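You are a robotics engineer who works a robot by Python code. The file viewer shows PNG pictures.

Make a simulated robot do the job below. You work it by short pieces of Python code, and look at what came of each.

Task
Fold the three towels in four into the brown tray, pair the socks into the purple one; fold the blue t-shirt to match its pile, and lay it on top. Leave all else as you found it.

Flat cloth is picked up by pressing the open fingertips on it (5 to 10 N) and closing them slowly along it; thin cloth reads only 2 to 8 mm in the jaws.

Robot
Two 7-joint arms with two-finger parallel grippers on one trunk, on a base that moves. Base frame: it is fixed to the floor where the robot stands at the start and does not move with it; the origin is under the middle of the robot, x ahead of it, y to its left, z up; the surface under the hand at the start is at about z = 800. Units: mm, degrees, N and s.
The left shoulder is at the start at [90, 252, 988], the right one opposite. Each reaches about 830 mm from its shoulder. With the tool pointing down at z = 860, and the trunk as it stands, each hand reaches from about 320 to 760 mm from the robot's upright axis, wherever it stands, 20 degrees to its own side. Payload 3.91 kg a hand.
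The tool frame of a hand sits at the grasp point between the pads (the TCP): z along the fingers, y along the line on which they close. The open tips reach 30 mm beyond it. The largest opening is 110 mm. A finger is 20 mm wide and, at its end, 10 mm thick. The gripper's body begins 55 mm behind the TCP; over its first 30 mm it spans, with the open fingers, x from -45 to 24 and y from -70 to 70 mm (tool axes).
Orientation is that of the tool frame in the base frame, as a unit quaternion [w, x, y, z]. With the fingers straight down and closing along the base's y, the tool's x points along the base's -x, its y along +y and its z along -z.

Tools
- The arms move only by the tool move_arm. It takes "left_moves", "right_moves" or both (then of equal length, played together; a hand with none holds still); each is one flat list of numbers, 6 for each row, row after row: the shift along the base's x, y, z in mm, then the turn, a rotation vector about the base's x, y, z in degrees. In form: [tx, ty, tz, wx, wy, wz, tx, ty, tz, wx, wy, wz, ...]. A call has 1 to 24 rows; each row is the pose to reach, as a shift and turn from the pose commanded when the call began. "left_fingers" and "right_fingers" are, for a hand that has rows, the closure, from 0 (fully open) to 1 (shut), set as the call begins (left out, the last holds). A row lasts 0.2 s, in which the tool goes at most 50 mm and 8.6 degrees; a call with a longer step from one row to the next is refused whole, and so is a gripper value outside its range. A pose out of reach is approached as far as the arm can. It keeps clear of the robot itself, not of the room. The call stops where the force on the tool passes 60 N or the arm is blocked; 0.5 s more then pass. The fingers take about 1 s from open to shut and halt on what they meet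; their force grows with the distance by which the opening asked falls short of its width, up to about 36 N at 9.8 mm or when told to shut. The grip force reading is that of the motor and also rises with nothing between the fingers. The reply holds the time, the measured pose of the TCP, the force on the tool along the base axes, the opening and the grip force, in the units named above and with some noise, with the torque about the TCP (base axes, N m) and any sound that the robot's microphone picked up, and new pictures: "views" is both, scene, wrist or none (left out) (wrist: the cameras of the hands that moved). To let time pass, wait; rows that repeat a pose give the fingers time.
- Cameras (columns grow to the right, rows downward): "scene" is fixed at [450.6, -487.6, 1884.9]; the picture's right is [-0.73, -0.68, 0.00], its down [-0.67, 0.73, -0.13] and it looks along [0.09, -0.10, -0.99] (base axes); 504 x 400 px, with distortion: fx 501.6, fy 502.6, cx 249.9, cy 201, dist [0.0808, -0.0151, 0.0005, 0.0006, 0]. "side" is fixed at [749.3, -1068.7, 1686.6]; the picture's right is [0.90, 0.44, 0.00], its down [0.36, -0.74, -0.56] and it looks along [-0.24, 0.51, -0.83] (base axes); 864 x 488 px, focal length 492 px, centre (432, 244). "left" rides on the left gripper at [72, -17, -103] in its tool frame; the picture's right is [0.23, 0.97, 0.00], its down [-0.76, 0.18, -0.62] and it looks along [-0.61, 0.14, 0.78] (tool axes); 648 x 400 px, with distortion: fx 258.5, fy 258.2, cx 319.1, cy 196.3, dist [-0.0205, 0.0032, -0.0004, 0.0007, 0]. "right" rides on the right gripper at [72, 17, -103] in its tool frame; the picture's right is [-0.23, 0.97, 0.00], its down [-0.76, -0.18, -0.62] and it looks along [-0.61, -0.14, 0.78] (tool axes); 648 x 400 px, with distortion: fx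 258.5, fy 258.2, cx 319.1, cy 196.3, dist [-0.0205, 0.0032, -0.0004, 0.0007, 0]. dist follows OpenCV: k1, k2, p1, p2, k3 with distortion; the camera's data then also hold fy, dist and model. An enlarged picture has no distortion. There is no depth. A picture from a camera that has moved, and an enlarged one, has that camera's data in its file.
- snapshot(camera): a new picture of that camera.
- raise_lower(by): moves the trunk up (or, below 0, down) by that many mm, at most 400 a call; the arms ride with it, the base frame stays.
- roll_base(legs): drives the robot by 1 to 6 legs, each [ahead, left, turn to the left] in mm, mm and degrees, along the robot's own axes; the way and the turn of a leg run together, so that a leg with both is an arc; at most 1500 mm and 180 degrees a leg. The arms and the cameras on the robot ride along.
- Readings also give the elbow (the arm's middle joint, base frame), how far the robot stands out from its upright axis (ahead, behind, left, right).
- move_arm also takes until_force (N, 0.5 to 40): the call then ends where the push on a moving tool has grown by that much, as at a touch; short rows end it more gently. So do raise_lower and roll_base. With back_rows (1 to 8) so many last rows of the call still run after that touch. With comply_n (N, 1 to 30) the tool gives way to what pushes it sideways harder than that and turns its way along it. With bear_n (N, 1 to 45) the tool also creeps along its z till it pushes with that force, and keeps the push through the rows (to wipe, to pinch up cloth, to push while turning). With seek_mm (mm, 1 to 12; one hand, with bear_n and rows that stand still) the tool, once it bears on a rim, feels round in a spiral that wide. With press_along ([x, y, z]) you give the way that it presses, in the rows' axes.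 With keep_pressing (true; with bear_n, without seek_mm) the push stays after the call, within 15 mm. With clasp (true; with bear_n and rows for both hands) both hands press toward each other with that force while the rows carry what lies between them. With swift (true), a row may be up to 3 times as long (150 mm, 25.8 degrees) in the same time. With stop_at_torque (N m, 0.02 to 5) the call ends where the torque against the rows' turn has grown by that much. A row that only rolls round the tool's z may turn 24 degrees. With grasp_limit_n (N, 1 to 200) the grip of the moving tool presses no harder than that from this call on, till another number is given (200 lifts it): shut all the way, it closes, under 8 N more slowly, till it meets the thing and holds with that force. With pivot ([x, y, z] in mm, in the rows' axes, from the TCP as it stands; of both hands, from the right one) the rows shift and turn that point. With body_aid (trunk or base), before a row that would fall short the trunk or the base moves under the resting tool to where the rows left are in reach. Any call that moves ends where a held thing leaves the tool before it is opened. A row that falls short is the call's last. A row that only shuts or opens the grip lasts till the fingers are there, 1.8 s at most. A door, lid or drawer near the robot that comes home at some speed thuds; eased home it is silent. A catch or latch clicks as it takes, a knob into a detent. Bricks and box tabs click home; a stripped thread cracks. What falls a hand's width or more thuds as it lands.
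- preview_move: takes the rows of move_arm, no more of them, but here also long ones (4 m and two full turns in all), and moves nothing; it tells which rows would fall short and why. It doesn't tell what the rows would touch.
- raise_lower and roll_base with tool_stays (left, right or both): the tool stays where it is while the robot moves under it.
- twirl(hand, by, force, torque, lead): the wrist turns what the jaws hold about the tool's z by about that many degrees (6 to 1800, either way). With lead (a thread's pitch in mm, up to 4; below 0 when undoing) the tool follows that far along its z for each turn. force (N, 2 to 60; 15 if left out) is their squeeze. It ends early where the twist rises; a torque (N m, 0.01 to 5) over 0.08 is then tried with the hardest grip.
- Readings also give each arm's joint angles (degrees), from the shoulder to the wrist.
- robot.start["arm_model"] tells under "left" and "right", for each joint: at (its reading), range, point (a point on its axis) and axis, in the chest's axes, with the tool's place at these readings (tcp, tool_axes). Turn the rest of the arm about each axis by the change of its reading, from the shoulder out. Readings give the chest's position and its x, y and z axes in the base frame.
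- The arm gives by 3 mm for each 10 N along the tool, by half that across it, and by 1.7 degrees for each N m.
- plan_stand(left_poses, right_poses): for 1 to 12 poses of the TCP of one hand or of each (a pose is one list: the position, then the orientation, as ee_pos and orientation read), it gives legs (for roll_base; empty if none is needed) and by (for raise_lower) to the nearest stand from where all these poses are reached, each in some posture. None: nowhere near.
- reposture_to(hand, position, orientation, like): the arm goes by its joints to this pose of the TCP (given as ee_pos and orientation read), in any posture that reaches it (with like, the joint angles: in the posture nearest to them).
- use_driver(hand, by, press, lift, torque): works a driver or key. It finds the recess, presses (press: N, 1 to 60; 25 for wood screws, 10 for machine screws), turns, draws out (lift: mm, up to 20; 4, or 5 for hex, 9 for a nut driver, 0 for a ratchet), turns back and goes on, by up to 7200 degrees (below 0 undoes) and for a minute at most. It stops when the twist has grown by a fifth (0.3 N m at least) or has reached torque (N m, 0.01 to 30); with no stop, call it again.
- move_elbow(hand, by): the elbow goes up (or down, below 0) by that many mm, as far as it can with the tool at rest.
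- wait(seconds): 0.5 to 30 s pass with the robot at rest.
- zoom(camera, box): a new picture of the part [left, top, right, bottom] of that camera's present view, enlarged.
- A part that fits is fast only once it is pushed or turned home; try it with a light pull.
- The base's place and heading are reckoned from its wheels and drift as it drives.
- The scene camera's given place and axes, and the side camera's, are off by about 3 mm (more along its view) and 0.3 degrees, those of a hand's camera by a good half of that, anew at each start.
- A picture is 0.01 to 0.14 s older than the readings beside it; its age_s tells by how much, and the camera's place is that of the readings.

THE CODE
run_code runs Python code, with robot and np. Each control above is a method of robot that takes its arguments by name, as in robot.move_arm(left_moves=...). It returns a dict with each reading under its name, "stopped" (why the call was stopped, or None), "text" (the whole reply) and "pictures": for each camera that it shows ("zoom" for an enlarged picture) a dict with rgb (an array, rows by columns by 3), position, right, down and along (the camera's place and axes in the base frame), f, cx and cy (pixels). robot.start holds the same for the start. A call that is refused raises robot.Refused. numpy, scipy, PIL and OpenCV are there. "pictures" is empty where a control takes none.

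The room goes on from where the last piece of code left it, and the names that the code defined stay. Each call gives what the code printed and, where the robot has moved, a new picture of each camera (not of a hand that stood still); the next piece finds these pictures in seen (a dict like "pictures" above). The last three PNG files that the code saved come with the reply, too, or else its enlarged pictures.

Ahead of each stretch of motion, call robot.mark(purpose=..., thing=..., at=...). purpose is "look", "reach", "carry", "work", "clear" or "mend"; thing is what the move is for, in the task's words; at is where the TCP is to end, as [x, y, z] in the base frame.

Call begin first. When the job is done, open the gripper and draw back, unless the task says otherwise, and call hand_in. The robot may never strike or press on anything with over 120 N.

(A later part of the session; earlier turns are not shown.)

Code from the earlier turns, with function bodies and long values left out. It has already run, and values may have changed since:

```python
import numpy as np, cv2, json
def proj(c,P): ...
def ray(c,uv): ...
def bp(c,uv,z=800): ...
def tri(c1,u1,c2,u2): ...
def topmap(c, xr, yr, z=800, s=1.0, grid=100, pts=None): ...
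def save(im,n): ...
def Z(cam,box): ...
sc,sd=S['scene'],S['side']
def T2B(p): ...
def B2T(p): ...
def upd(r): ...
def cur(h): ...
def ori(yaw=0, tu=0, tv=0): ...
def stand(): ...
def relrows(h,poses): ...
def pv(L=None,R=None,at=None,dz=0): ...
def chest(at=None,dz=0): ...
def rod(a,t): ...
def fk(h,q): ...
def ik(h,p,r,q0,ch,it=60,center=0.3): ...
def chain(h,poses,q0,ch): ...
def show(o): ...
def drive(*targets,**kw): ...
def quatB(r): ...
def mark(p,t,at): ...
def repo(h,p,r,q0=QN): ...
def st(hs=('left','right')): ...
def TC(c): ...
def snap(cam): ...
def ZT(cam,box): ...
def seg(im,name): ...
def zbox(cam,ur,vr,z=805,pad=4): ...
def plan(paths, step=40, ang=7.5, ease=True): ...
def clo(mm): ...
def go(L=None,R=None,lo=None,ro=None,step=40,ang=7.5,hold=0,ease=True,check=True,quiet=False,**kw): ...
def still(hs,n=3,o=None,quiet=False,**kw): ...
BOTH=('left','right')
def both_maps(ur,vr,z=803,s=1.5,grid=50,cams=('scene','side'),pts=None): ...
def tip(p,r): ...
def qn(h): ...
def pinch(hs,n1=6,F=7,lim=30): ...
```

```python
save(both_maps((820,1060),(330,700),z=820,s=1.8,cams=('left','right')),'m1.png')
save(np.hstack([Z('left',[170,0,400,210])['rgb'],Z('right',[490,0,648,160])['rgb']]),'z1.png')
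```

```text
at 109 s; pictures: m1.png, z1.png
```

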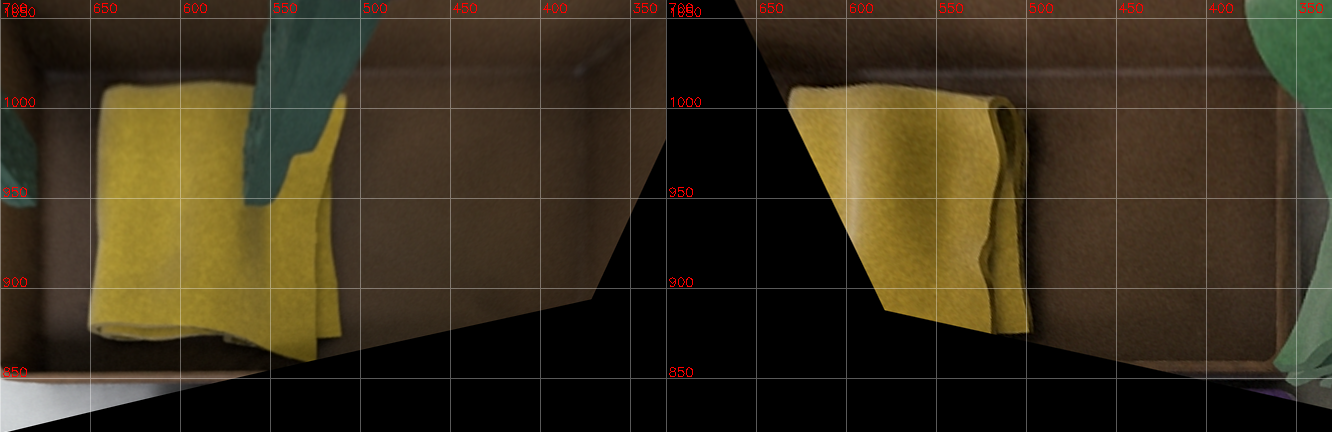

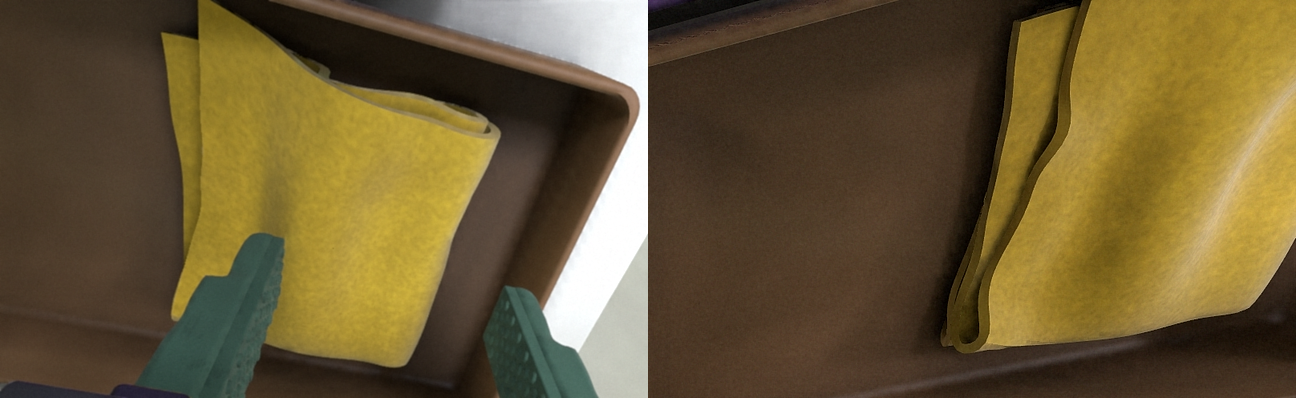

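```python
def enh(im,g=0.6): return (255*(im/255.)**g).astype(np.uint8)
save(np.hstack([enh(Z('left',[250,0,340,70])['rgb']),enh(Z('right',[550,0,630,100])['rgb'])]),'z1.png')
save(enh(Z('side',[725,35,785,90])['rgb']),'z2.png')
```

```text
at 109 s; pictures: z1.png, z2.png
```

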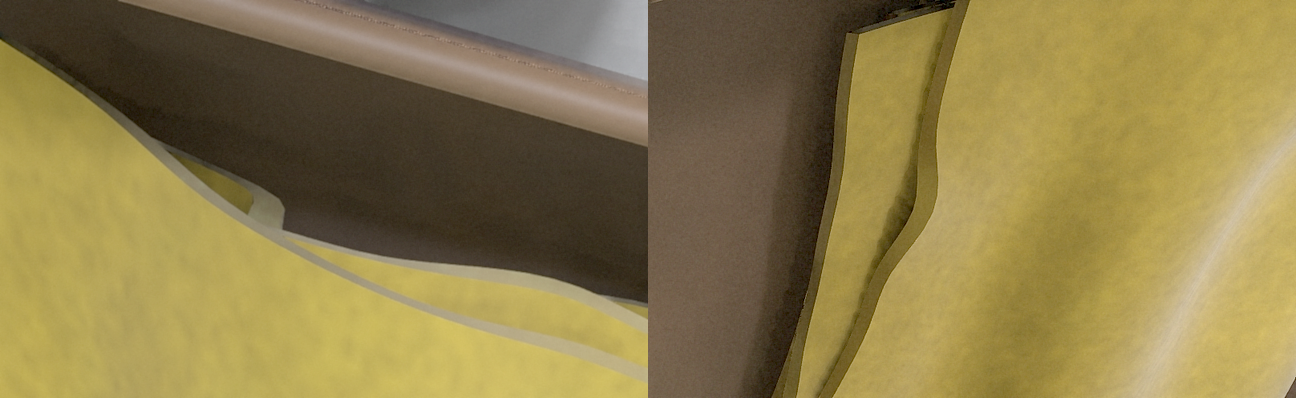

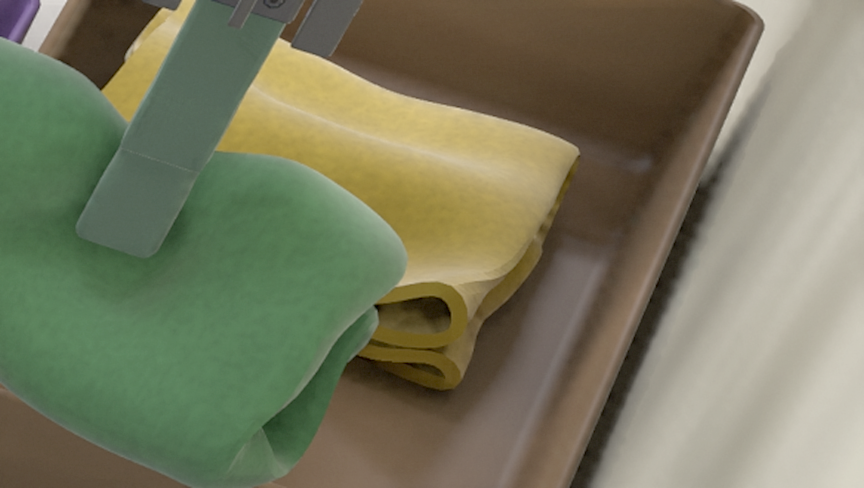

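```python
mark('carry','folded green towel',[938,440,850])
go(L=[([880,720,975],ori(0))],R=[([936,440,985],ori(0))],step=30)
save(enh(Z('side',[700,35,780,95])['rgb']),'z2.png')
```

```text
left p [880.  719.2 974.7] z-axis [   0.   -0. -100.] F [ 0.3 -0.3 -0.2] open 65.7 grip 0.1 q [120  40 -94 107  93 -88  65]
right p [935.7 440.1 985.1] z-axis [  -0.    0. -100.] F [0.1 0.3 0.2] open 16.7 grip 23.9 q [121  26 -94  90  95 -88  65]
at 111 s; pictures: scene, right, left, side, z2.png
```

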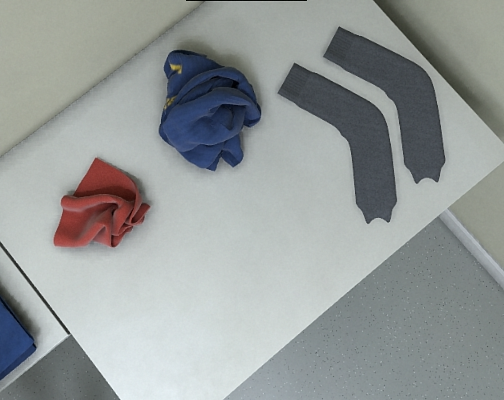

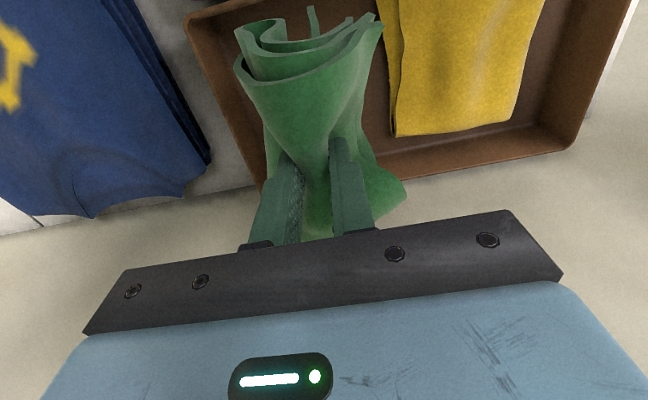

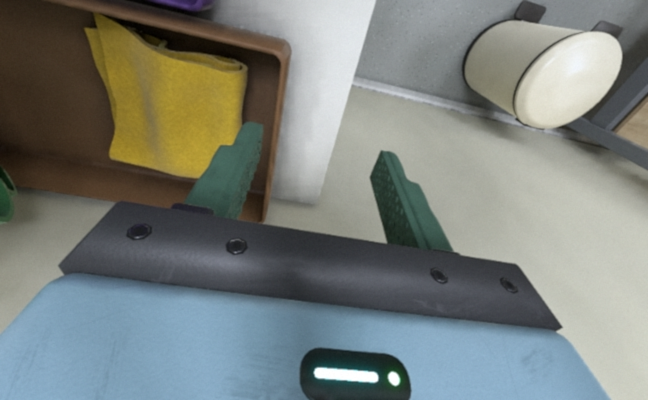

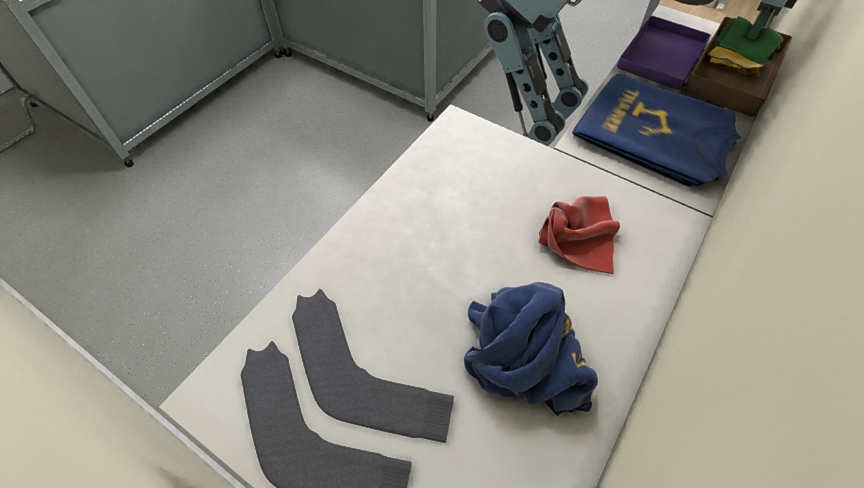

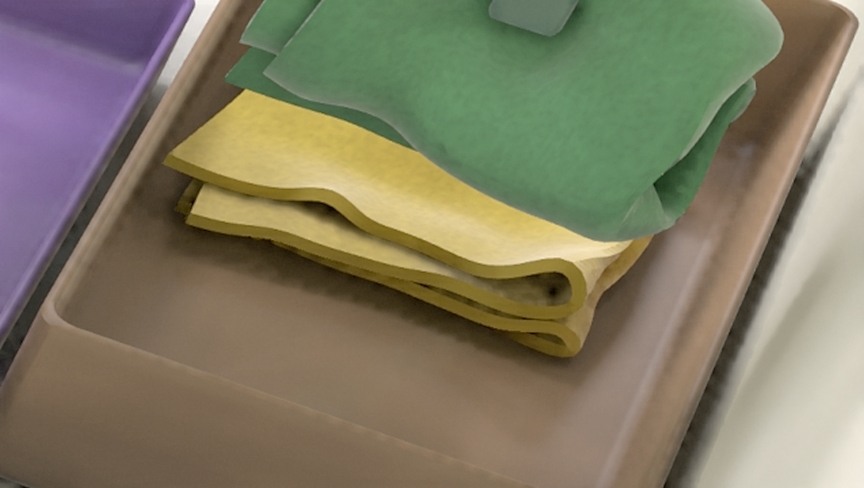

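```python
c=snap('right')
save(np.hstack([topmap(c,(820,1060),(320,700),z=z,s=1.7,grid=50) for z in(860,812)]),'m1.png')
```

```text
at 111 s; pictures: m1.png
```

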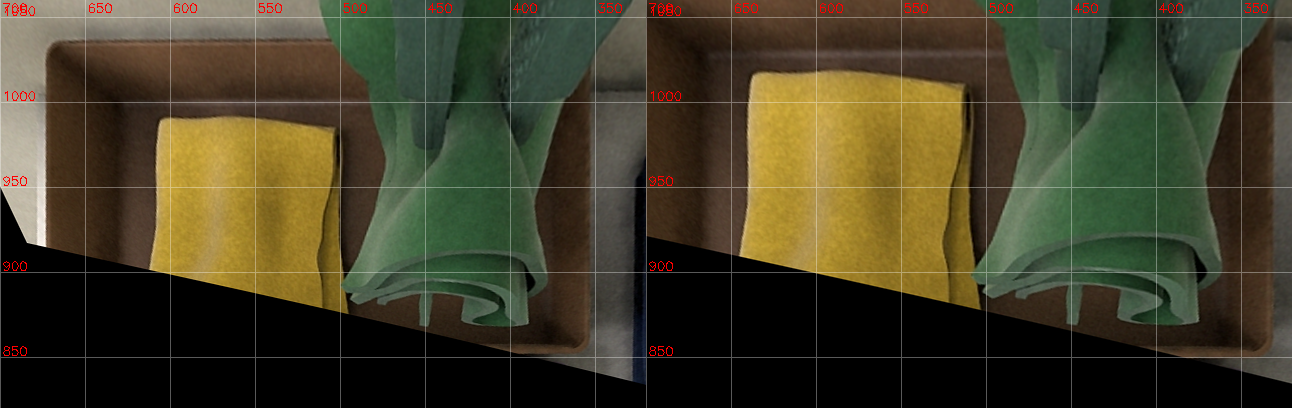

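```python
go(R=[tip([942,462,915],ori(0,0,-14)),tip([942,474,872],ori(0,0,-25)),tip([942,456,847],ori(0,0,-25)),tip([942,429,830],ori(0,0,-14)),tip([942,430,822],ori(0,0,0))],step=15,ang=5)
save(Z('right',[180,0,480,240])['rgb'],'z1.png')
still(('right',),n=3,bear_n=5)
for o in (34,50,66): still(('right',),n=3,o=o,bear_n=5)
mark('clear','folded green towel',[880,380,975])
go(R=[([942,430,885],ori(0)),([900,400,975],ori(0))],step=25)
save(enh(Z('side',[690,35,785,105])['rgb']),'z2.png')
save(both_maps((820,1060),(330,700),z=820,s=1.8,cams=('left','right')),'m1.png')
```

```text
right p [942.  429.3 852.8] z-axis [   1.   -1. -100.] F [0.3 0.3 3.6] open 14.8 grip 28.1 q [ 111   25 -102   86   86  -76   64]
dt 0.8
right p [941.6 429.9 852.2] z-axis [   1.   -1. -100.] F [0.8 0.1 4.5] open 14.8 grip 27.3 q [ 111   25 -102   87   86  -76   64]
dt 1.0
right p [941.5 429.7 850.1] z-axis [  -0.   -0. -100.] F [0.2 0.3 2.3] open 33.8 grip 0.0 q [ 110   25 -102   86   86  -76   64]
dt 1.0
right p [941.6 429.9 847.7] z-axis [   0.   -0. -100.] F [0.2 0.2 3.5] open 49.8 grip 0.1 q [ 110   25 -102   86   86  -76   64]
dt 1.0
right p [941.4 430.  847.1] z-axis [   0.   -0. -100.] F [ 0.4 -0.   4.1] open 65.4 grip 0.0 q [ 110   25 -102   86   86  -75   64]
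right p [900.  399.7 973.8] z-axis [   0.    0. -100.] F [0.2 0.1 0.7] open 65.7 grip 0.1 q [122  35 -96 103  94 -86  69]
at 120 s; pictures: scene, right, side, z1.png, z2.png, m1.png
```

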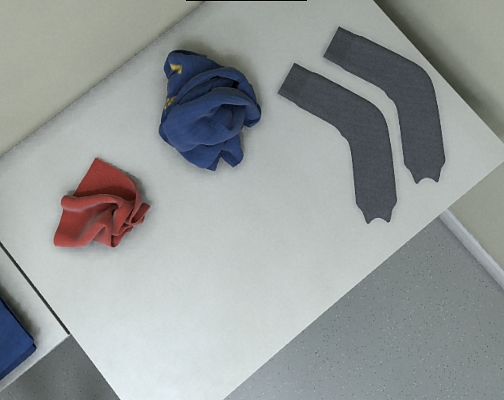

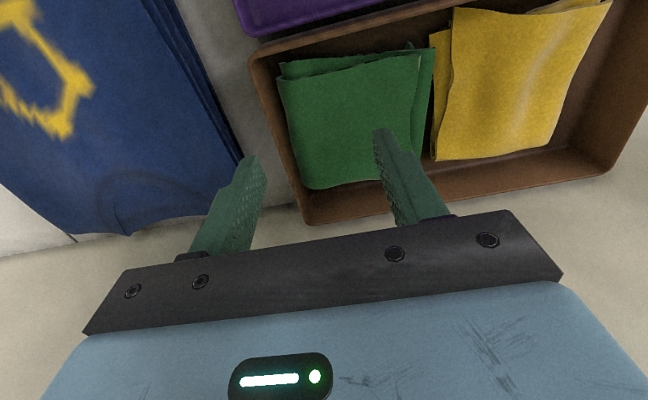

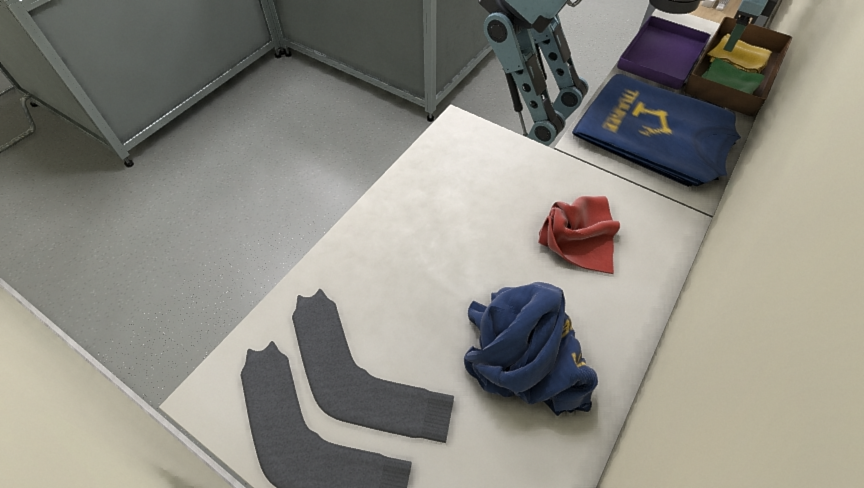

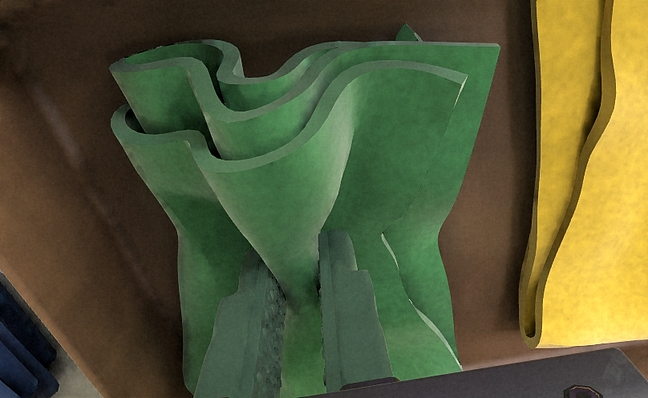

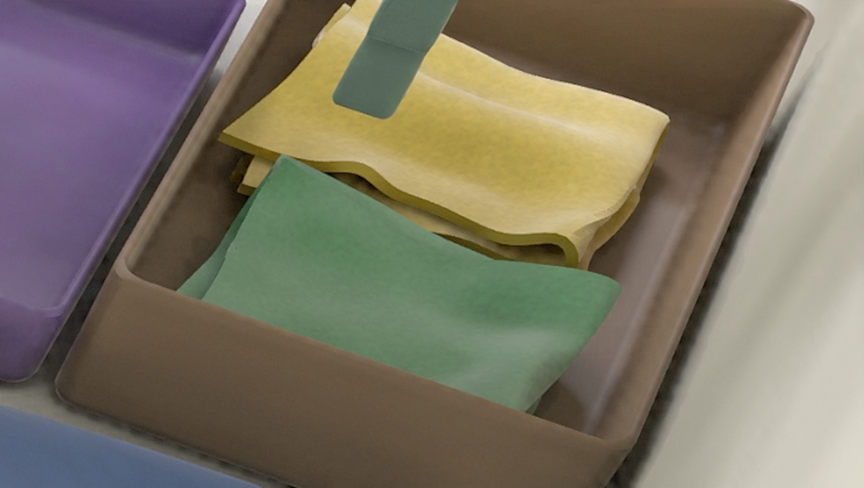

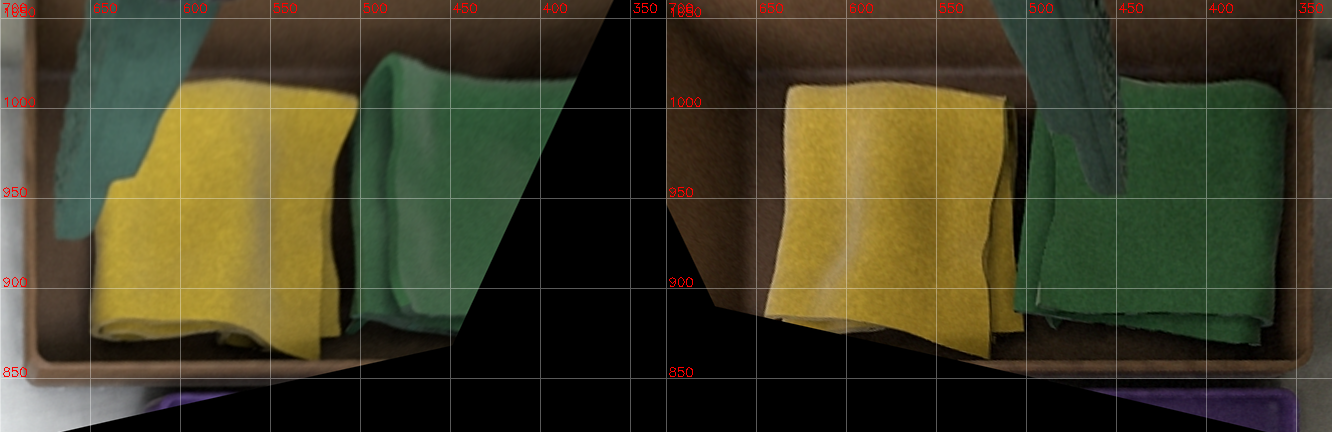

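```python
save(np.hstack([enh(Z('right',[370,20,470,100])['rgb']),enh(Z('left',[0,0,160,170])['rgb'])]),'z1.png')
save(enh(Z('right',[0,0,300,250])['rgb'],0.7),'z2.png')
save(enh(Z('left',[130,10,260,100])['rgb']),'z3.png')
```

```text
at 120 s; pictures: z1.png, z2.png, z3.png
```

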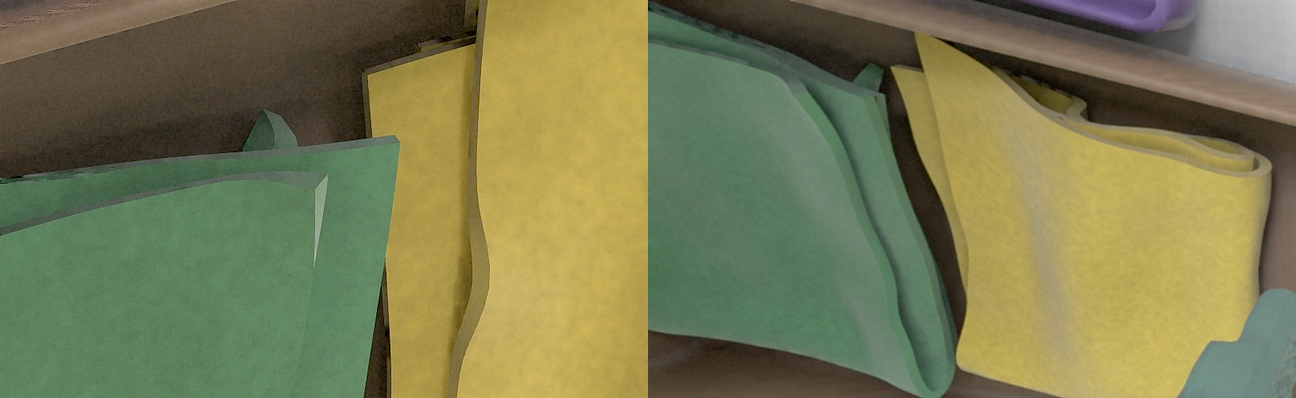

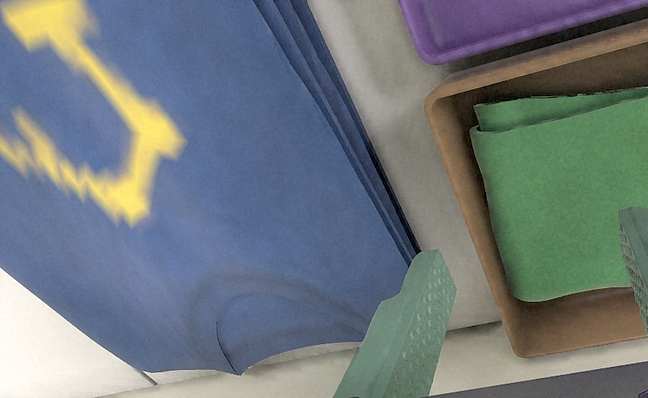

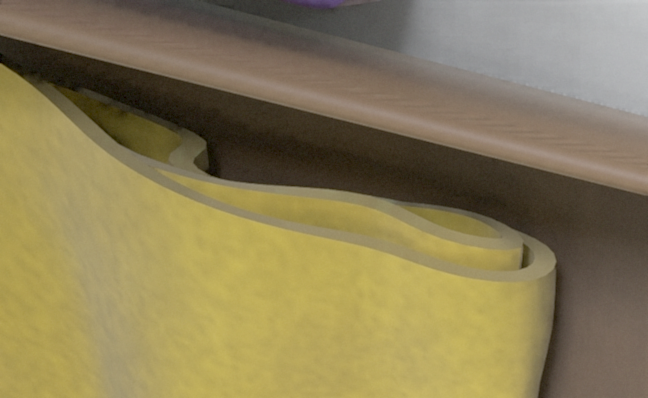

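```python
mark('mend','folded yellow towel',[925,586,848])
go(L=[([915,620,925],ori(-60)),([925,586,885],ori(-90)),([925,586,856],ori(-90))],lo=56,step=25)
still(('left',),n=6,bear_n=5)
mark('clear','folded yellow towel',[880,640,975])
go(L=[([925,588,890],ori(-90)),([885,640,975],ori(-70))],step=25)
save(enh(Z('side',[690,35,785,105])['rgb']),'z2.png')
save(enh(Z('right',[400,0,630,175])['rgb'],0.8),'z1.png')
save(both_maps((820,1060),(330,700),z=820,s=1.8,cams=('left','right')),'m1.png')
```

```text
left p [925.7 586.3 856.6] z-axis [  -0.    1. -100.] F [0.3 0.1 0.8] open 55.9 grip 0.0 q [108  15 -99  82  84 -79 -23]
dt 1.5
left p [925.4 585.7 851.4] z-axis [  -0.    0. -100.] F [ 0.7 -0.1  3.3] open 55.9 grip 0.1 q [108  15 -99  82  84 -79 -23]
left p [884.3 640.2 974.9] z-axis [   1.   -1. -100.] F [ 0.6 -0.3  0.3] open 55.9 grip 0.1 q [119  28 -92 102  93 -88   2]
at 127 s; pictures: scene, left, side, z2.png, z1.png, m1.png
```

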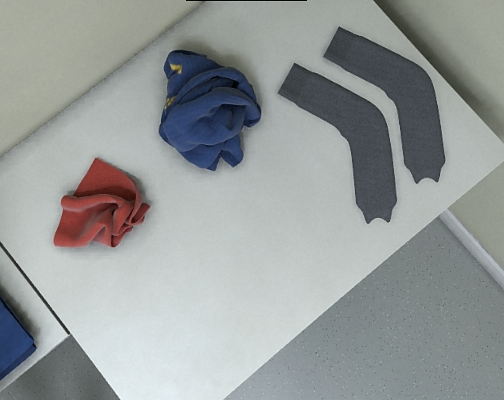

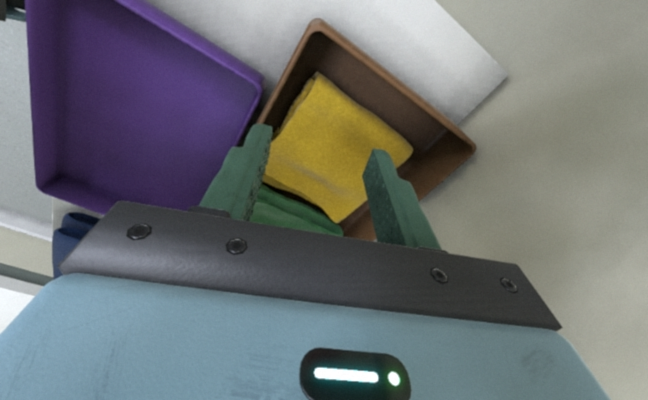

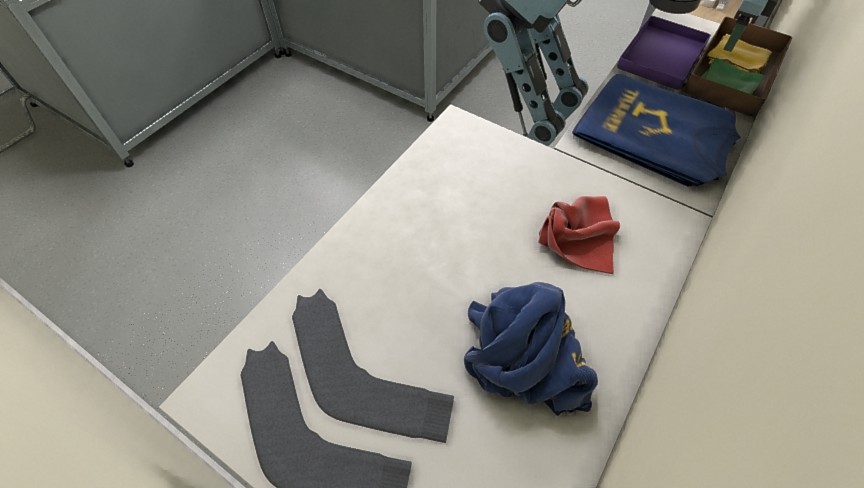

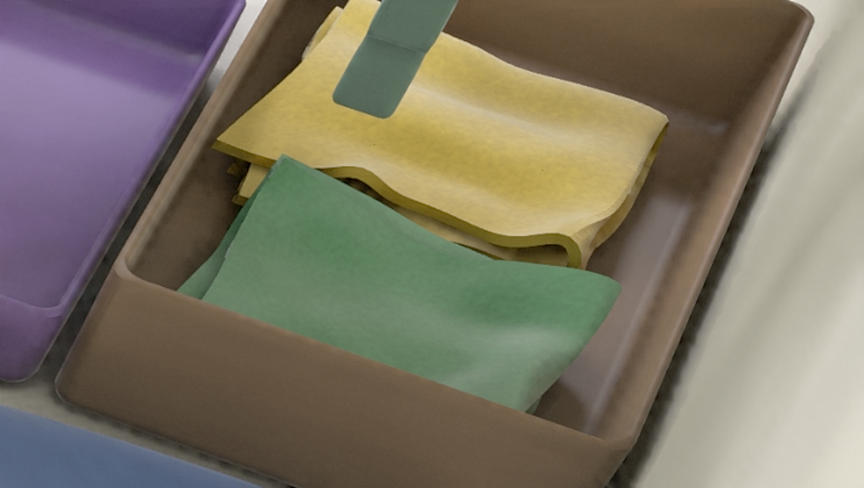

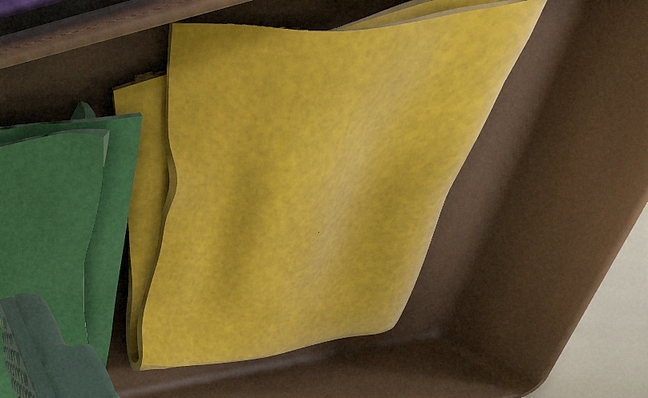

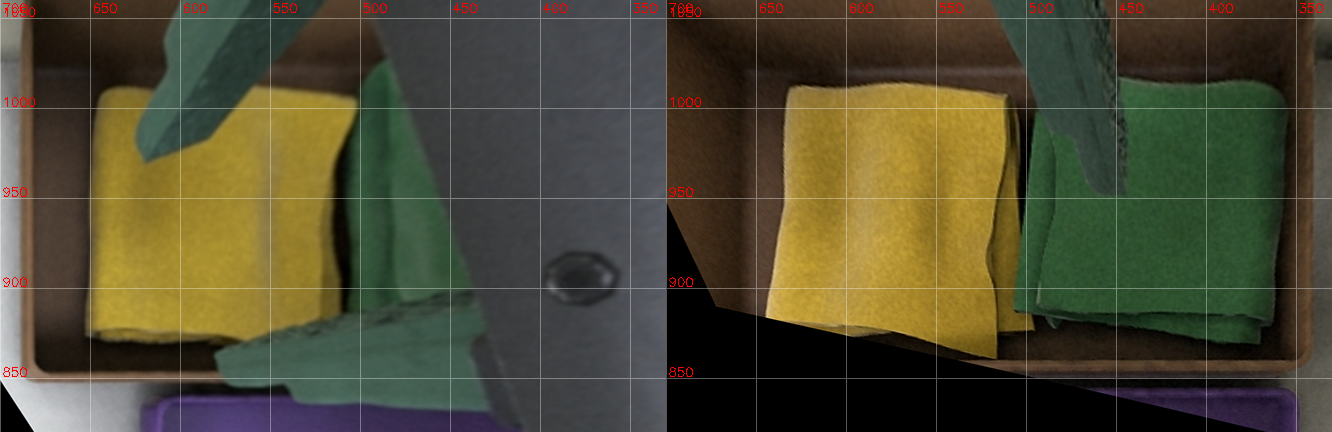

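```python
a=zbox('scene',(720,930),(-340,-100),z=815); b=zbox('side',(720,930),(-340,-100),z=815)
save(enh(a['rgb'],0.8),'z1.png'); save(enh(b['rgb'],0.8),'z2.png')
save(np.hstack([topmap(c,(700,950),(-360,-90),z=812,s=2.5,grid=50) for c in(a,b)]),'m1.png')
RA,RB=a,b
```

```text
at 127 s; pictures: z1.png, z2.png, m1.png
```

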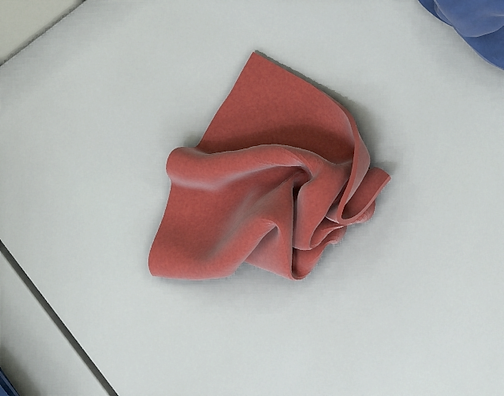

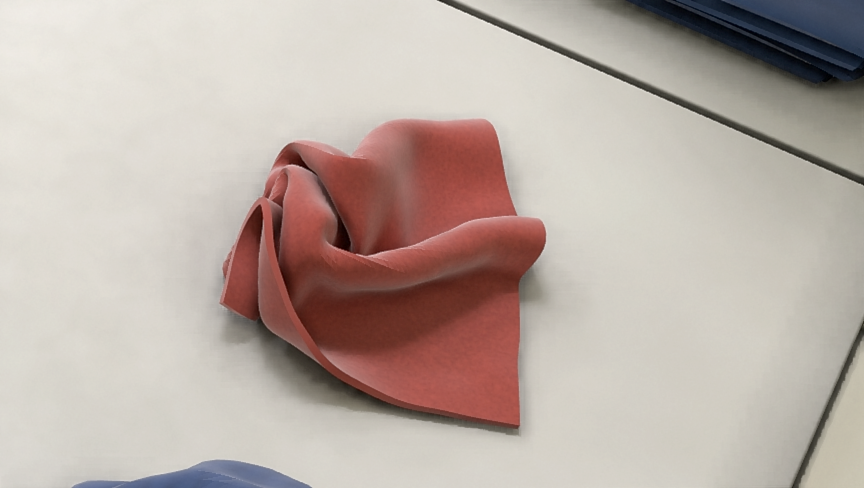

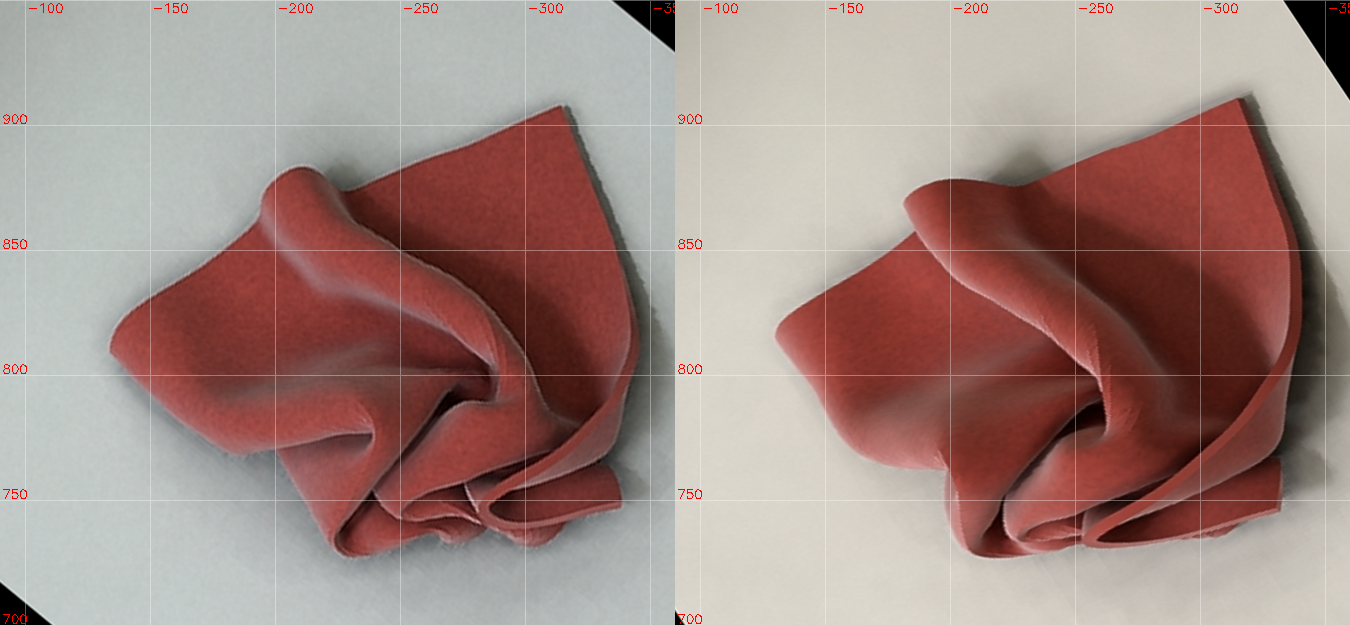

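```python
sdT=TC(sd); scT=TC(sc)
for px,w in [((243,145),-100),((243,145),-130),((305,95),100),((305,95),130),((255,150),-60)]:
    d=ray(sdT,px); t=(-339+w-sdT['position'][1])/d[1]; print(px,w,sdT['position']+t*d-[5,-339,0])
for at in [(200,-240,0),(225,-240,0)]:
    ch=chest(at); print(at)
    show(chain('left',[([813,-176,832],ori(-53)),([720,-120,1140],ori(-90)),([560,-120,1120],ori(-90)),([760,-120,900],ori(-90,-10)),([610,-120,845],ori(-90,30))],qn('left'),ch))
    show(chain('right',[([876,-307,832],ori(112)),([720,-360,1140],ori(90)),([560,-360,1120],ori(90)),([760,-360,900],ori(90,-10)),([610,-360,845],ori(90,30))],qn('right'),ch))
```

```text
(243, 145) -100 [ -69.3 -100.   748. ]
(243, 145) -130 [ -14.2 -130.   802.3]
(305, 95) 100 [-12.5 100.  803.4]
(305, 95) 130 [-49.9 130.  766.5]
(255, 150) -60 [-91.3 -60.  684. ]
(200, -240, 0)
    [104   8 -95  55  85 -79  -5] err 0 margin 31 [ 588.   26. 1085.]
    [142  26 -98  86 113 -96 -30] err 0 margin 19 [ 542.  128. 1288.]
    [141  37 -88 122 117 -94  -3] err 0 margin 21 [ 517.  184. 1277.]
    [ 115   20 -101   73  101  -85  -39] err 0 margin 30 [ 583.   98. 1144.]
    [ 102   36 -106  132   36  -86   13] err 0 margin 12 [ 538.  180. 1077.]
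    [103 -16 -88   2  84 -78 -94] err 14 margin 0 [ 568. -376. 1087.]
    [ 129  -23  -95    2   76 -108 -144] err 515 margin 0 [ 549. -337. 1219.]
    [ 143  -23  -80    2   89  -93 -172] err 904 margin 0 [ 520. -337. 1295.]
    [ 115  -23  -85    2   83  -90 -145] err 568 margin 0 [ 557. -337. 1155.]
    [ 158  -23  -97    2   70  -91 -172] err 1182 margin 0 [ 481. -337. 1350.]
(225, -240, 0)
    [105  12 -96  65  84 -78   1] err 0 margin 35 [ 612.   48. 1088.]
    [142  28 -96  92 114 -96 -26] err 0 margin 19 [ 561.  141. 1288.]
    [141  37 -85 127 119 -93   1] err 0 margin 17 [ 540.  186. 1277.]
    [ 115   24 -102   81  100  -84  -35] err 0 margin 31 [ 603.  115. 1146.]
    [ 102   35 -109  136   34  -88   18] err 0 margin 8 [ 564.  177. 1076.]
    [103  -2 -92  33  85 -79 -77] err 0 margin 21 [ 612. -456. 1082.]
    [142  28 -96  92 114 -95 -25] err 0 margin 20 [ 565. -624. 1289.]
    [141  36 -85 126 119 -93   2] err 0 margin 18 [ 546. -667. 1279.]
    [ 115   23 -101   81  100  -84  -34] err 0 margin 31 [ 606. -598. 1146.]
    [ 103   34 -110  135   35  -89   19] err 0 margin 9 [ 572. -655. 1079.]
at 127 s; pictures: none, as the robot has not moved
```

```python
mark('reach','red towel',[876,-307,900])
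drive((215,300,0),(232,-250,0))
go(L=[([800,-160,925],ori(-53))],R=[([855,-320,915],ori(112))],lo=40,ro=40,step=35)
save(both_maps((700,950),(-360,-90),z=805,s=2.4,cams=('left','right')),'m1.png')
save(enh(Z('left',[170,30,470,240])['rgb'],0.8),'z1.png')
```

```text
drive [[-190. -235.   -1.]
 [  17. -550.    0.]] None -> stand [ 243.7 -253.3    0.4]
left p [ 800.2 -160.3  925.4] z-axis [  -0.    0. -100.] F [ 0.5 -0.1 -0.1] open 39.9 grip 0.1 q [114  20 -94  80  89 -85   7]
right p [ 854.1 -320.4  915.1] z-axis [  -0.    0. -100.] F [-0.1  0.4  0.5] open 39.9 grip 0.0 q [113  11 -95  60  91 -84 -62]
at 139 s; pictures: scene, right, left, side, m1.png, z1.png
```

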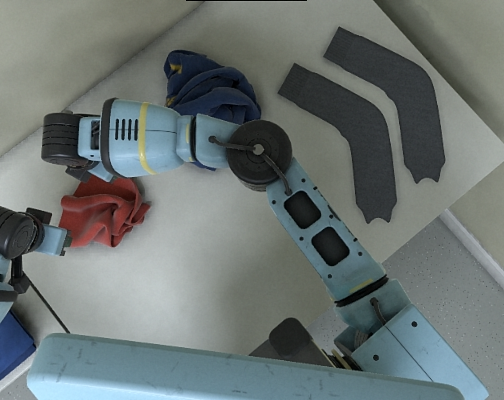

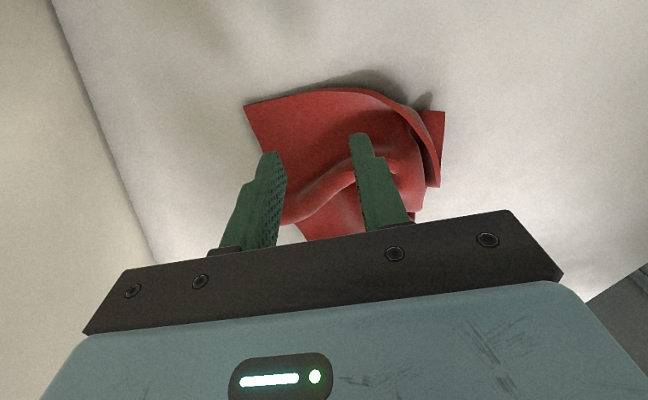

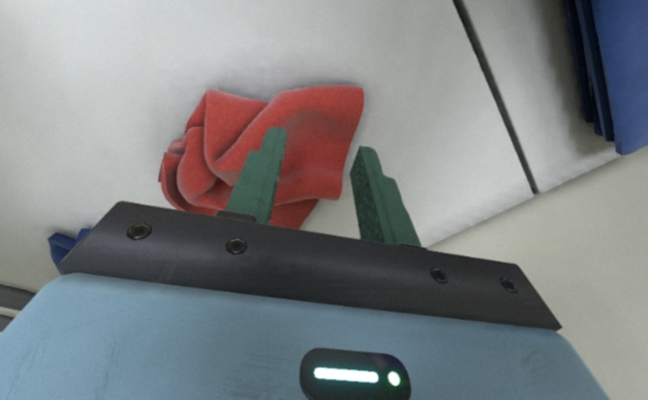

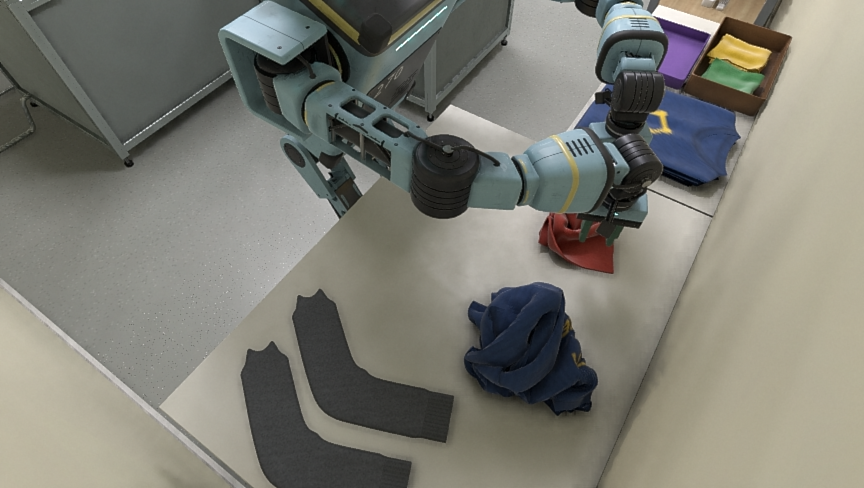

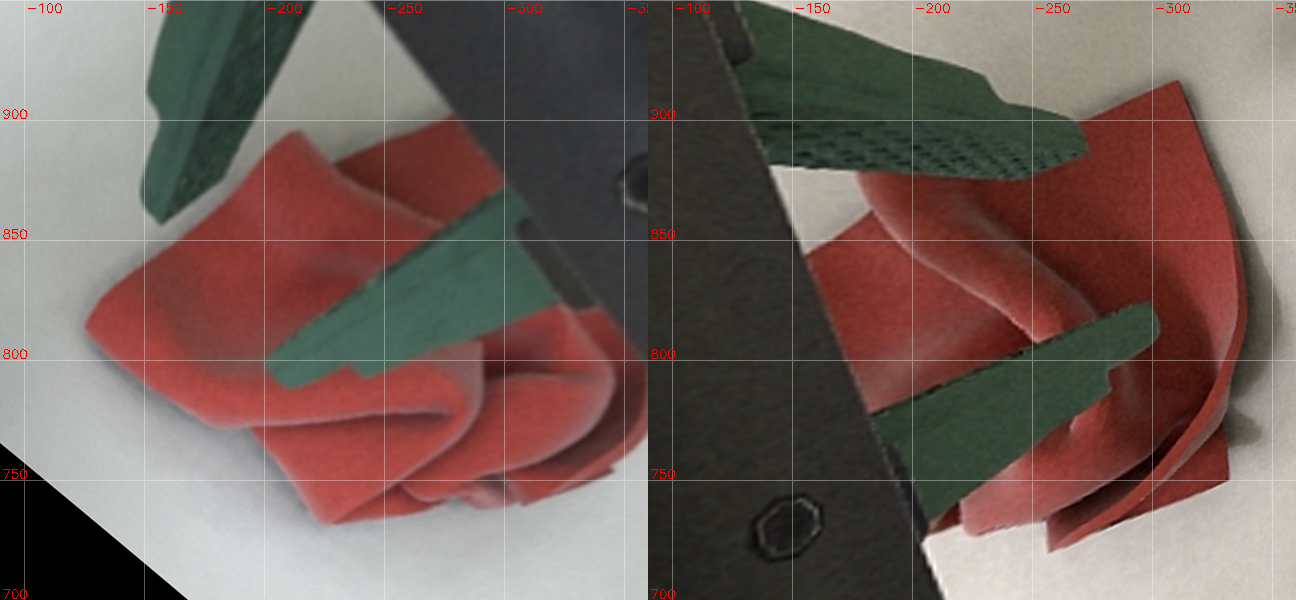

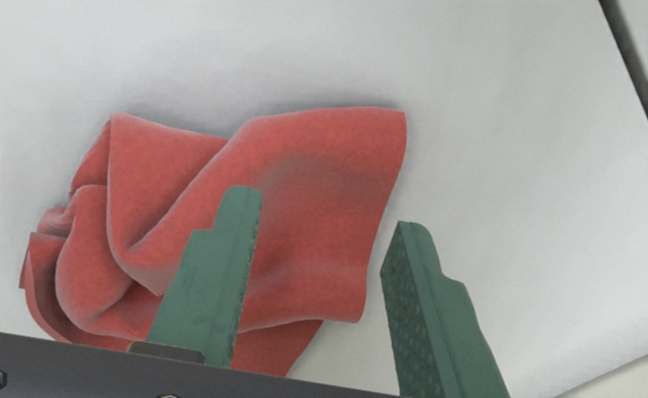

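```python
go(L=[([822,-167,880],ori(-53)),([822,-167,842],ori(-53))],R=[([884,-303,878],ori(112)),([884,-303,838],ori(112))],step=22)
pinch(BOTH,n1=7)
save(np.hstack([enh(Z('left',[200,40,460,240])['rgb'],.8),enh(Z('right',[200,40,460,240])['rgb'],.8)]),'z1.png')
```

```text
left p [ 821.6 -167.3  842.2] z-axis [   0.   -0. -100.] F [ 0.3 -0.2  0.2] open 39.9 grip 0.1 q [106  15 -97  69  85 -78   2]
right p [ 884.3 -303.4  838.3] z-axis [   0.    0. -100.] F [0.2 0.1 0.6] open 39.9 grip 0.0 q [105  -1 -96  35  88 -78 -74]
left p [ 821.3 -166.8  833.1] z-axis [   0.   -0. -100.] F [0.6 0.8 6.3] open 39.9 grip 0.1 q [105  15 -97  68  85 -77   1]
right p [ 884.4 -303.5  831.6] z-axis [   0.   -0. -100.] F [ 0.8 -0.2  7. ] open 39.9 grip 0.1 q [104  -2 -95  34  88 -78 -75]
dt 2.4
left p [ 821.2 -167.8  833.1] z-axis [   0.   -0. -100.] F [-0.6 -0.3  7.7] open 6.5 grip 29.4 q [105  15 -97  68  84 -77   1]
right p [ 883.8 -303.4  831.7] z-axis [   0.   -0. -100.] F [-1.   0.3  6.2] open 4.2 grip 35.9 q [104  -2 -95  34  88 -78 -75]
at 144 s; pictures: scene, right, left, side, z1.png
```

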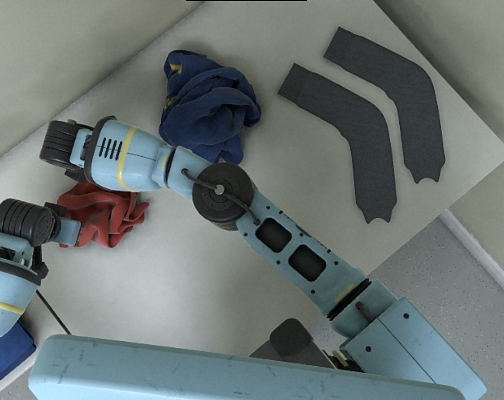

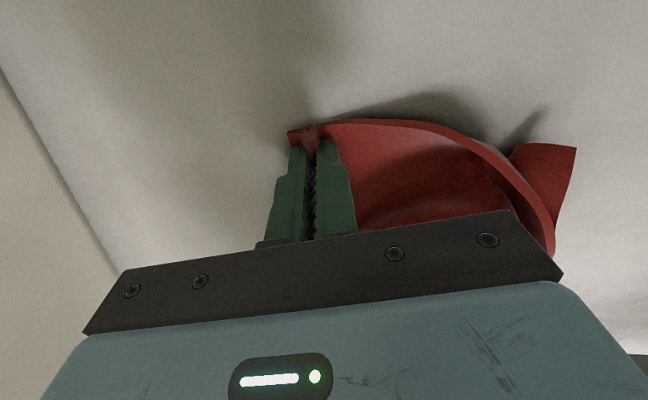

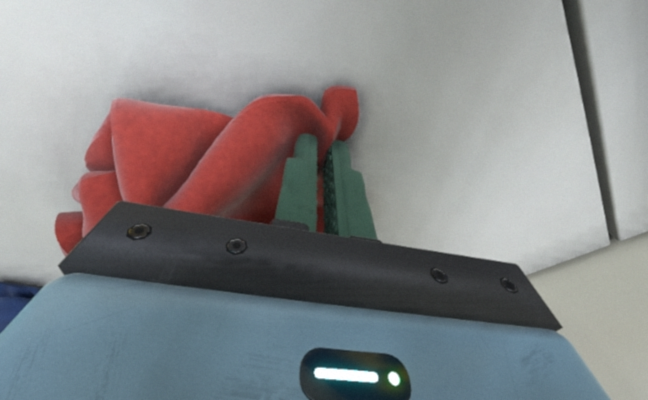

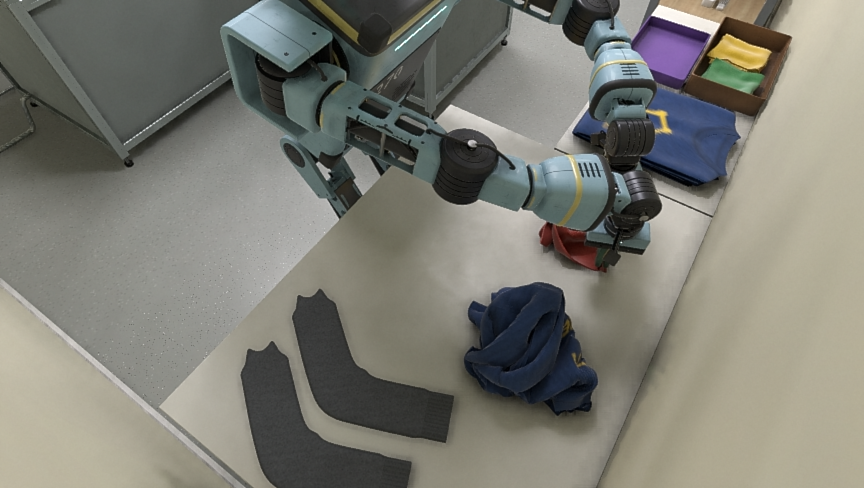

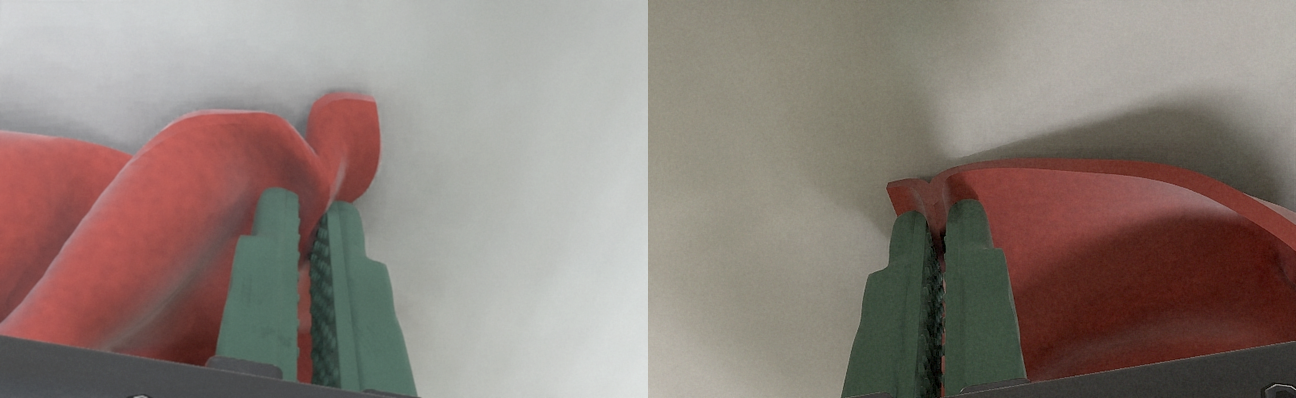

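```python
mark('work','red towel',[700,-240,1120])
go(L=[([800,-150,930],ori(-65)),([740,-135,1050],ori(-85)),([700,-130,1120],ori(-90))],R=[([850,-312,930],ori(105)),([750,-325,1050],ori(93)),([700,-328,1120],ori(90))],step=32,hold=2)
save(zbox('side',(600,800),(-400,-60),z=950,pad=60)['rgb'],'z2.png')
save(np.hstack([enh(Z('left',[120,0,520,240])['rgb'],.8),enh(Z('right',[120,0,520,240])['rgb'],.8)]),'z1.png')
```

```text
left p [ 700.1 -129.  1117. ] z-axis [  -0.   -1. -100.] F [ 0.5 -2.4 -0.2] open 5.7 grip 26.9 q [ 130   31  -82  102  106 -102  -17]
right p [ 700.  -327.  1116.5] z-axis [  -0.   -0. -100.] F [0.3 2.8 0.2] open 3.8 grip 36.1 q [ 131   24  -83   99  106 -101  -13]
at 148 s; pictures: scene, right, left, side, z2.png, z1.png
```

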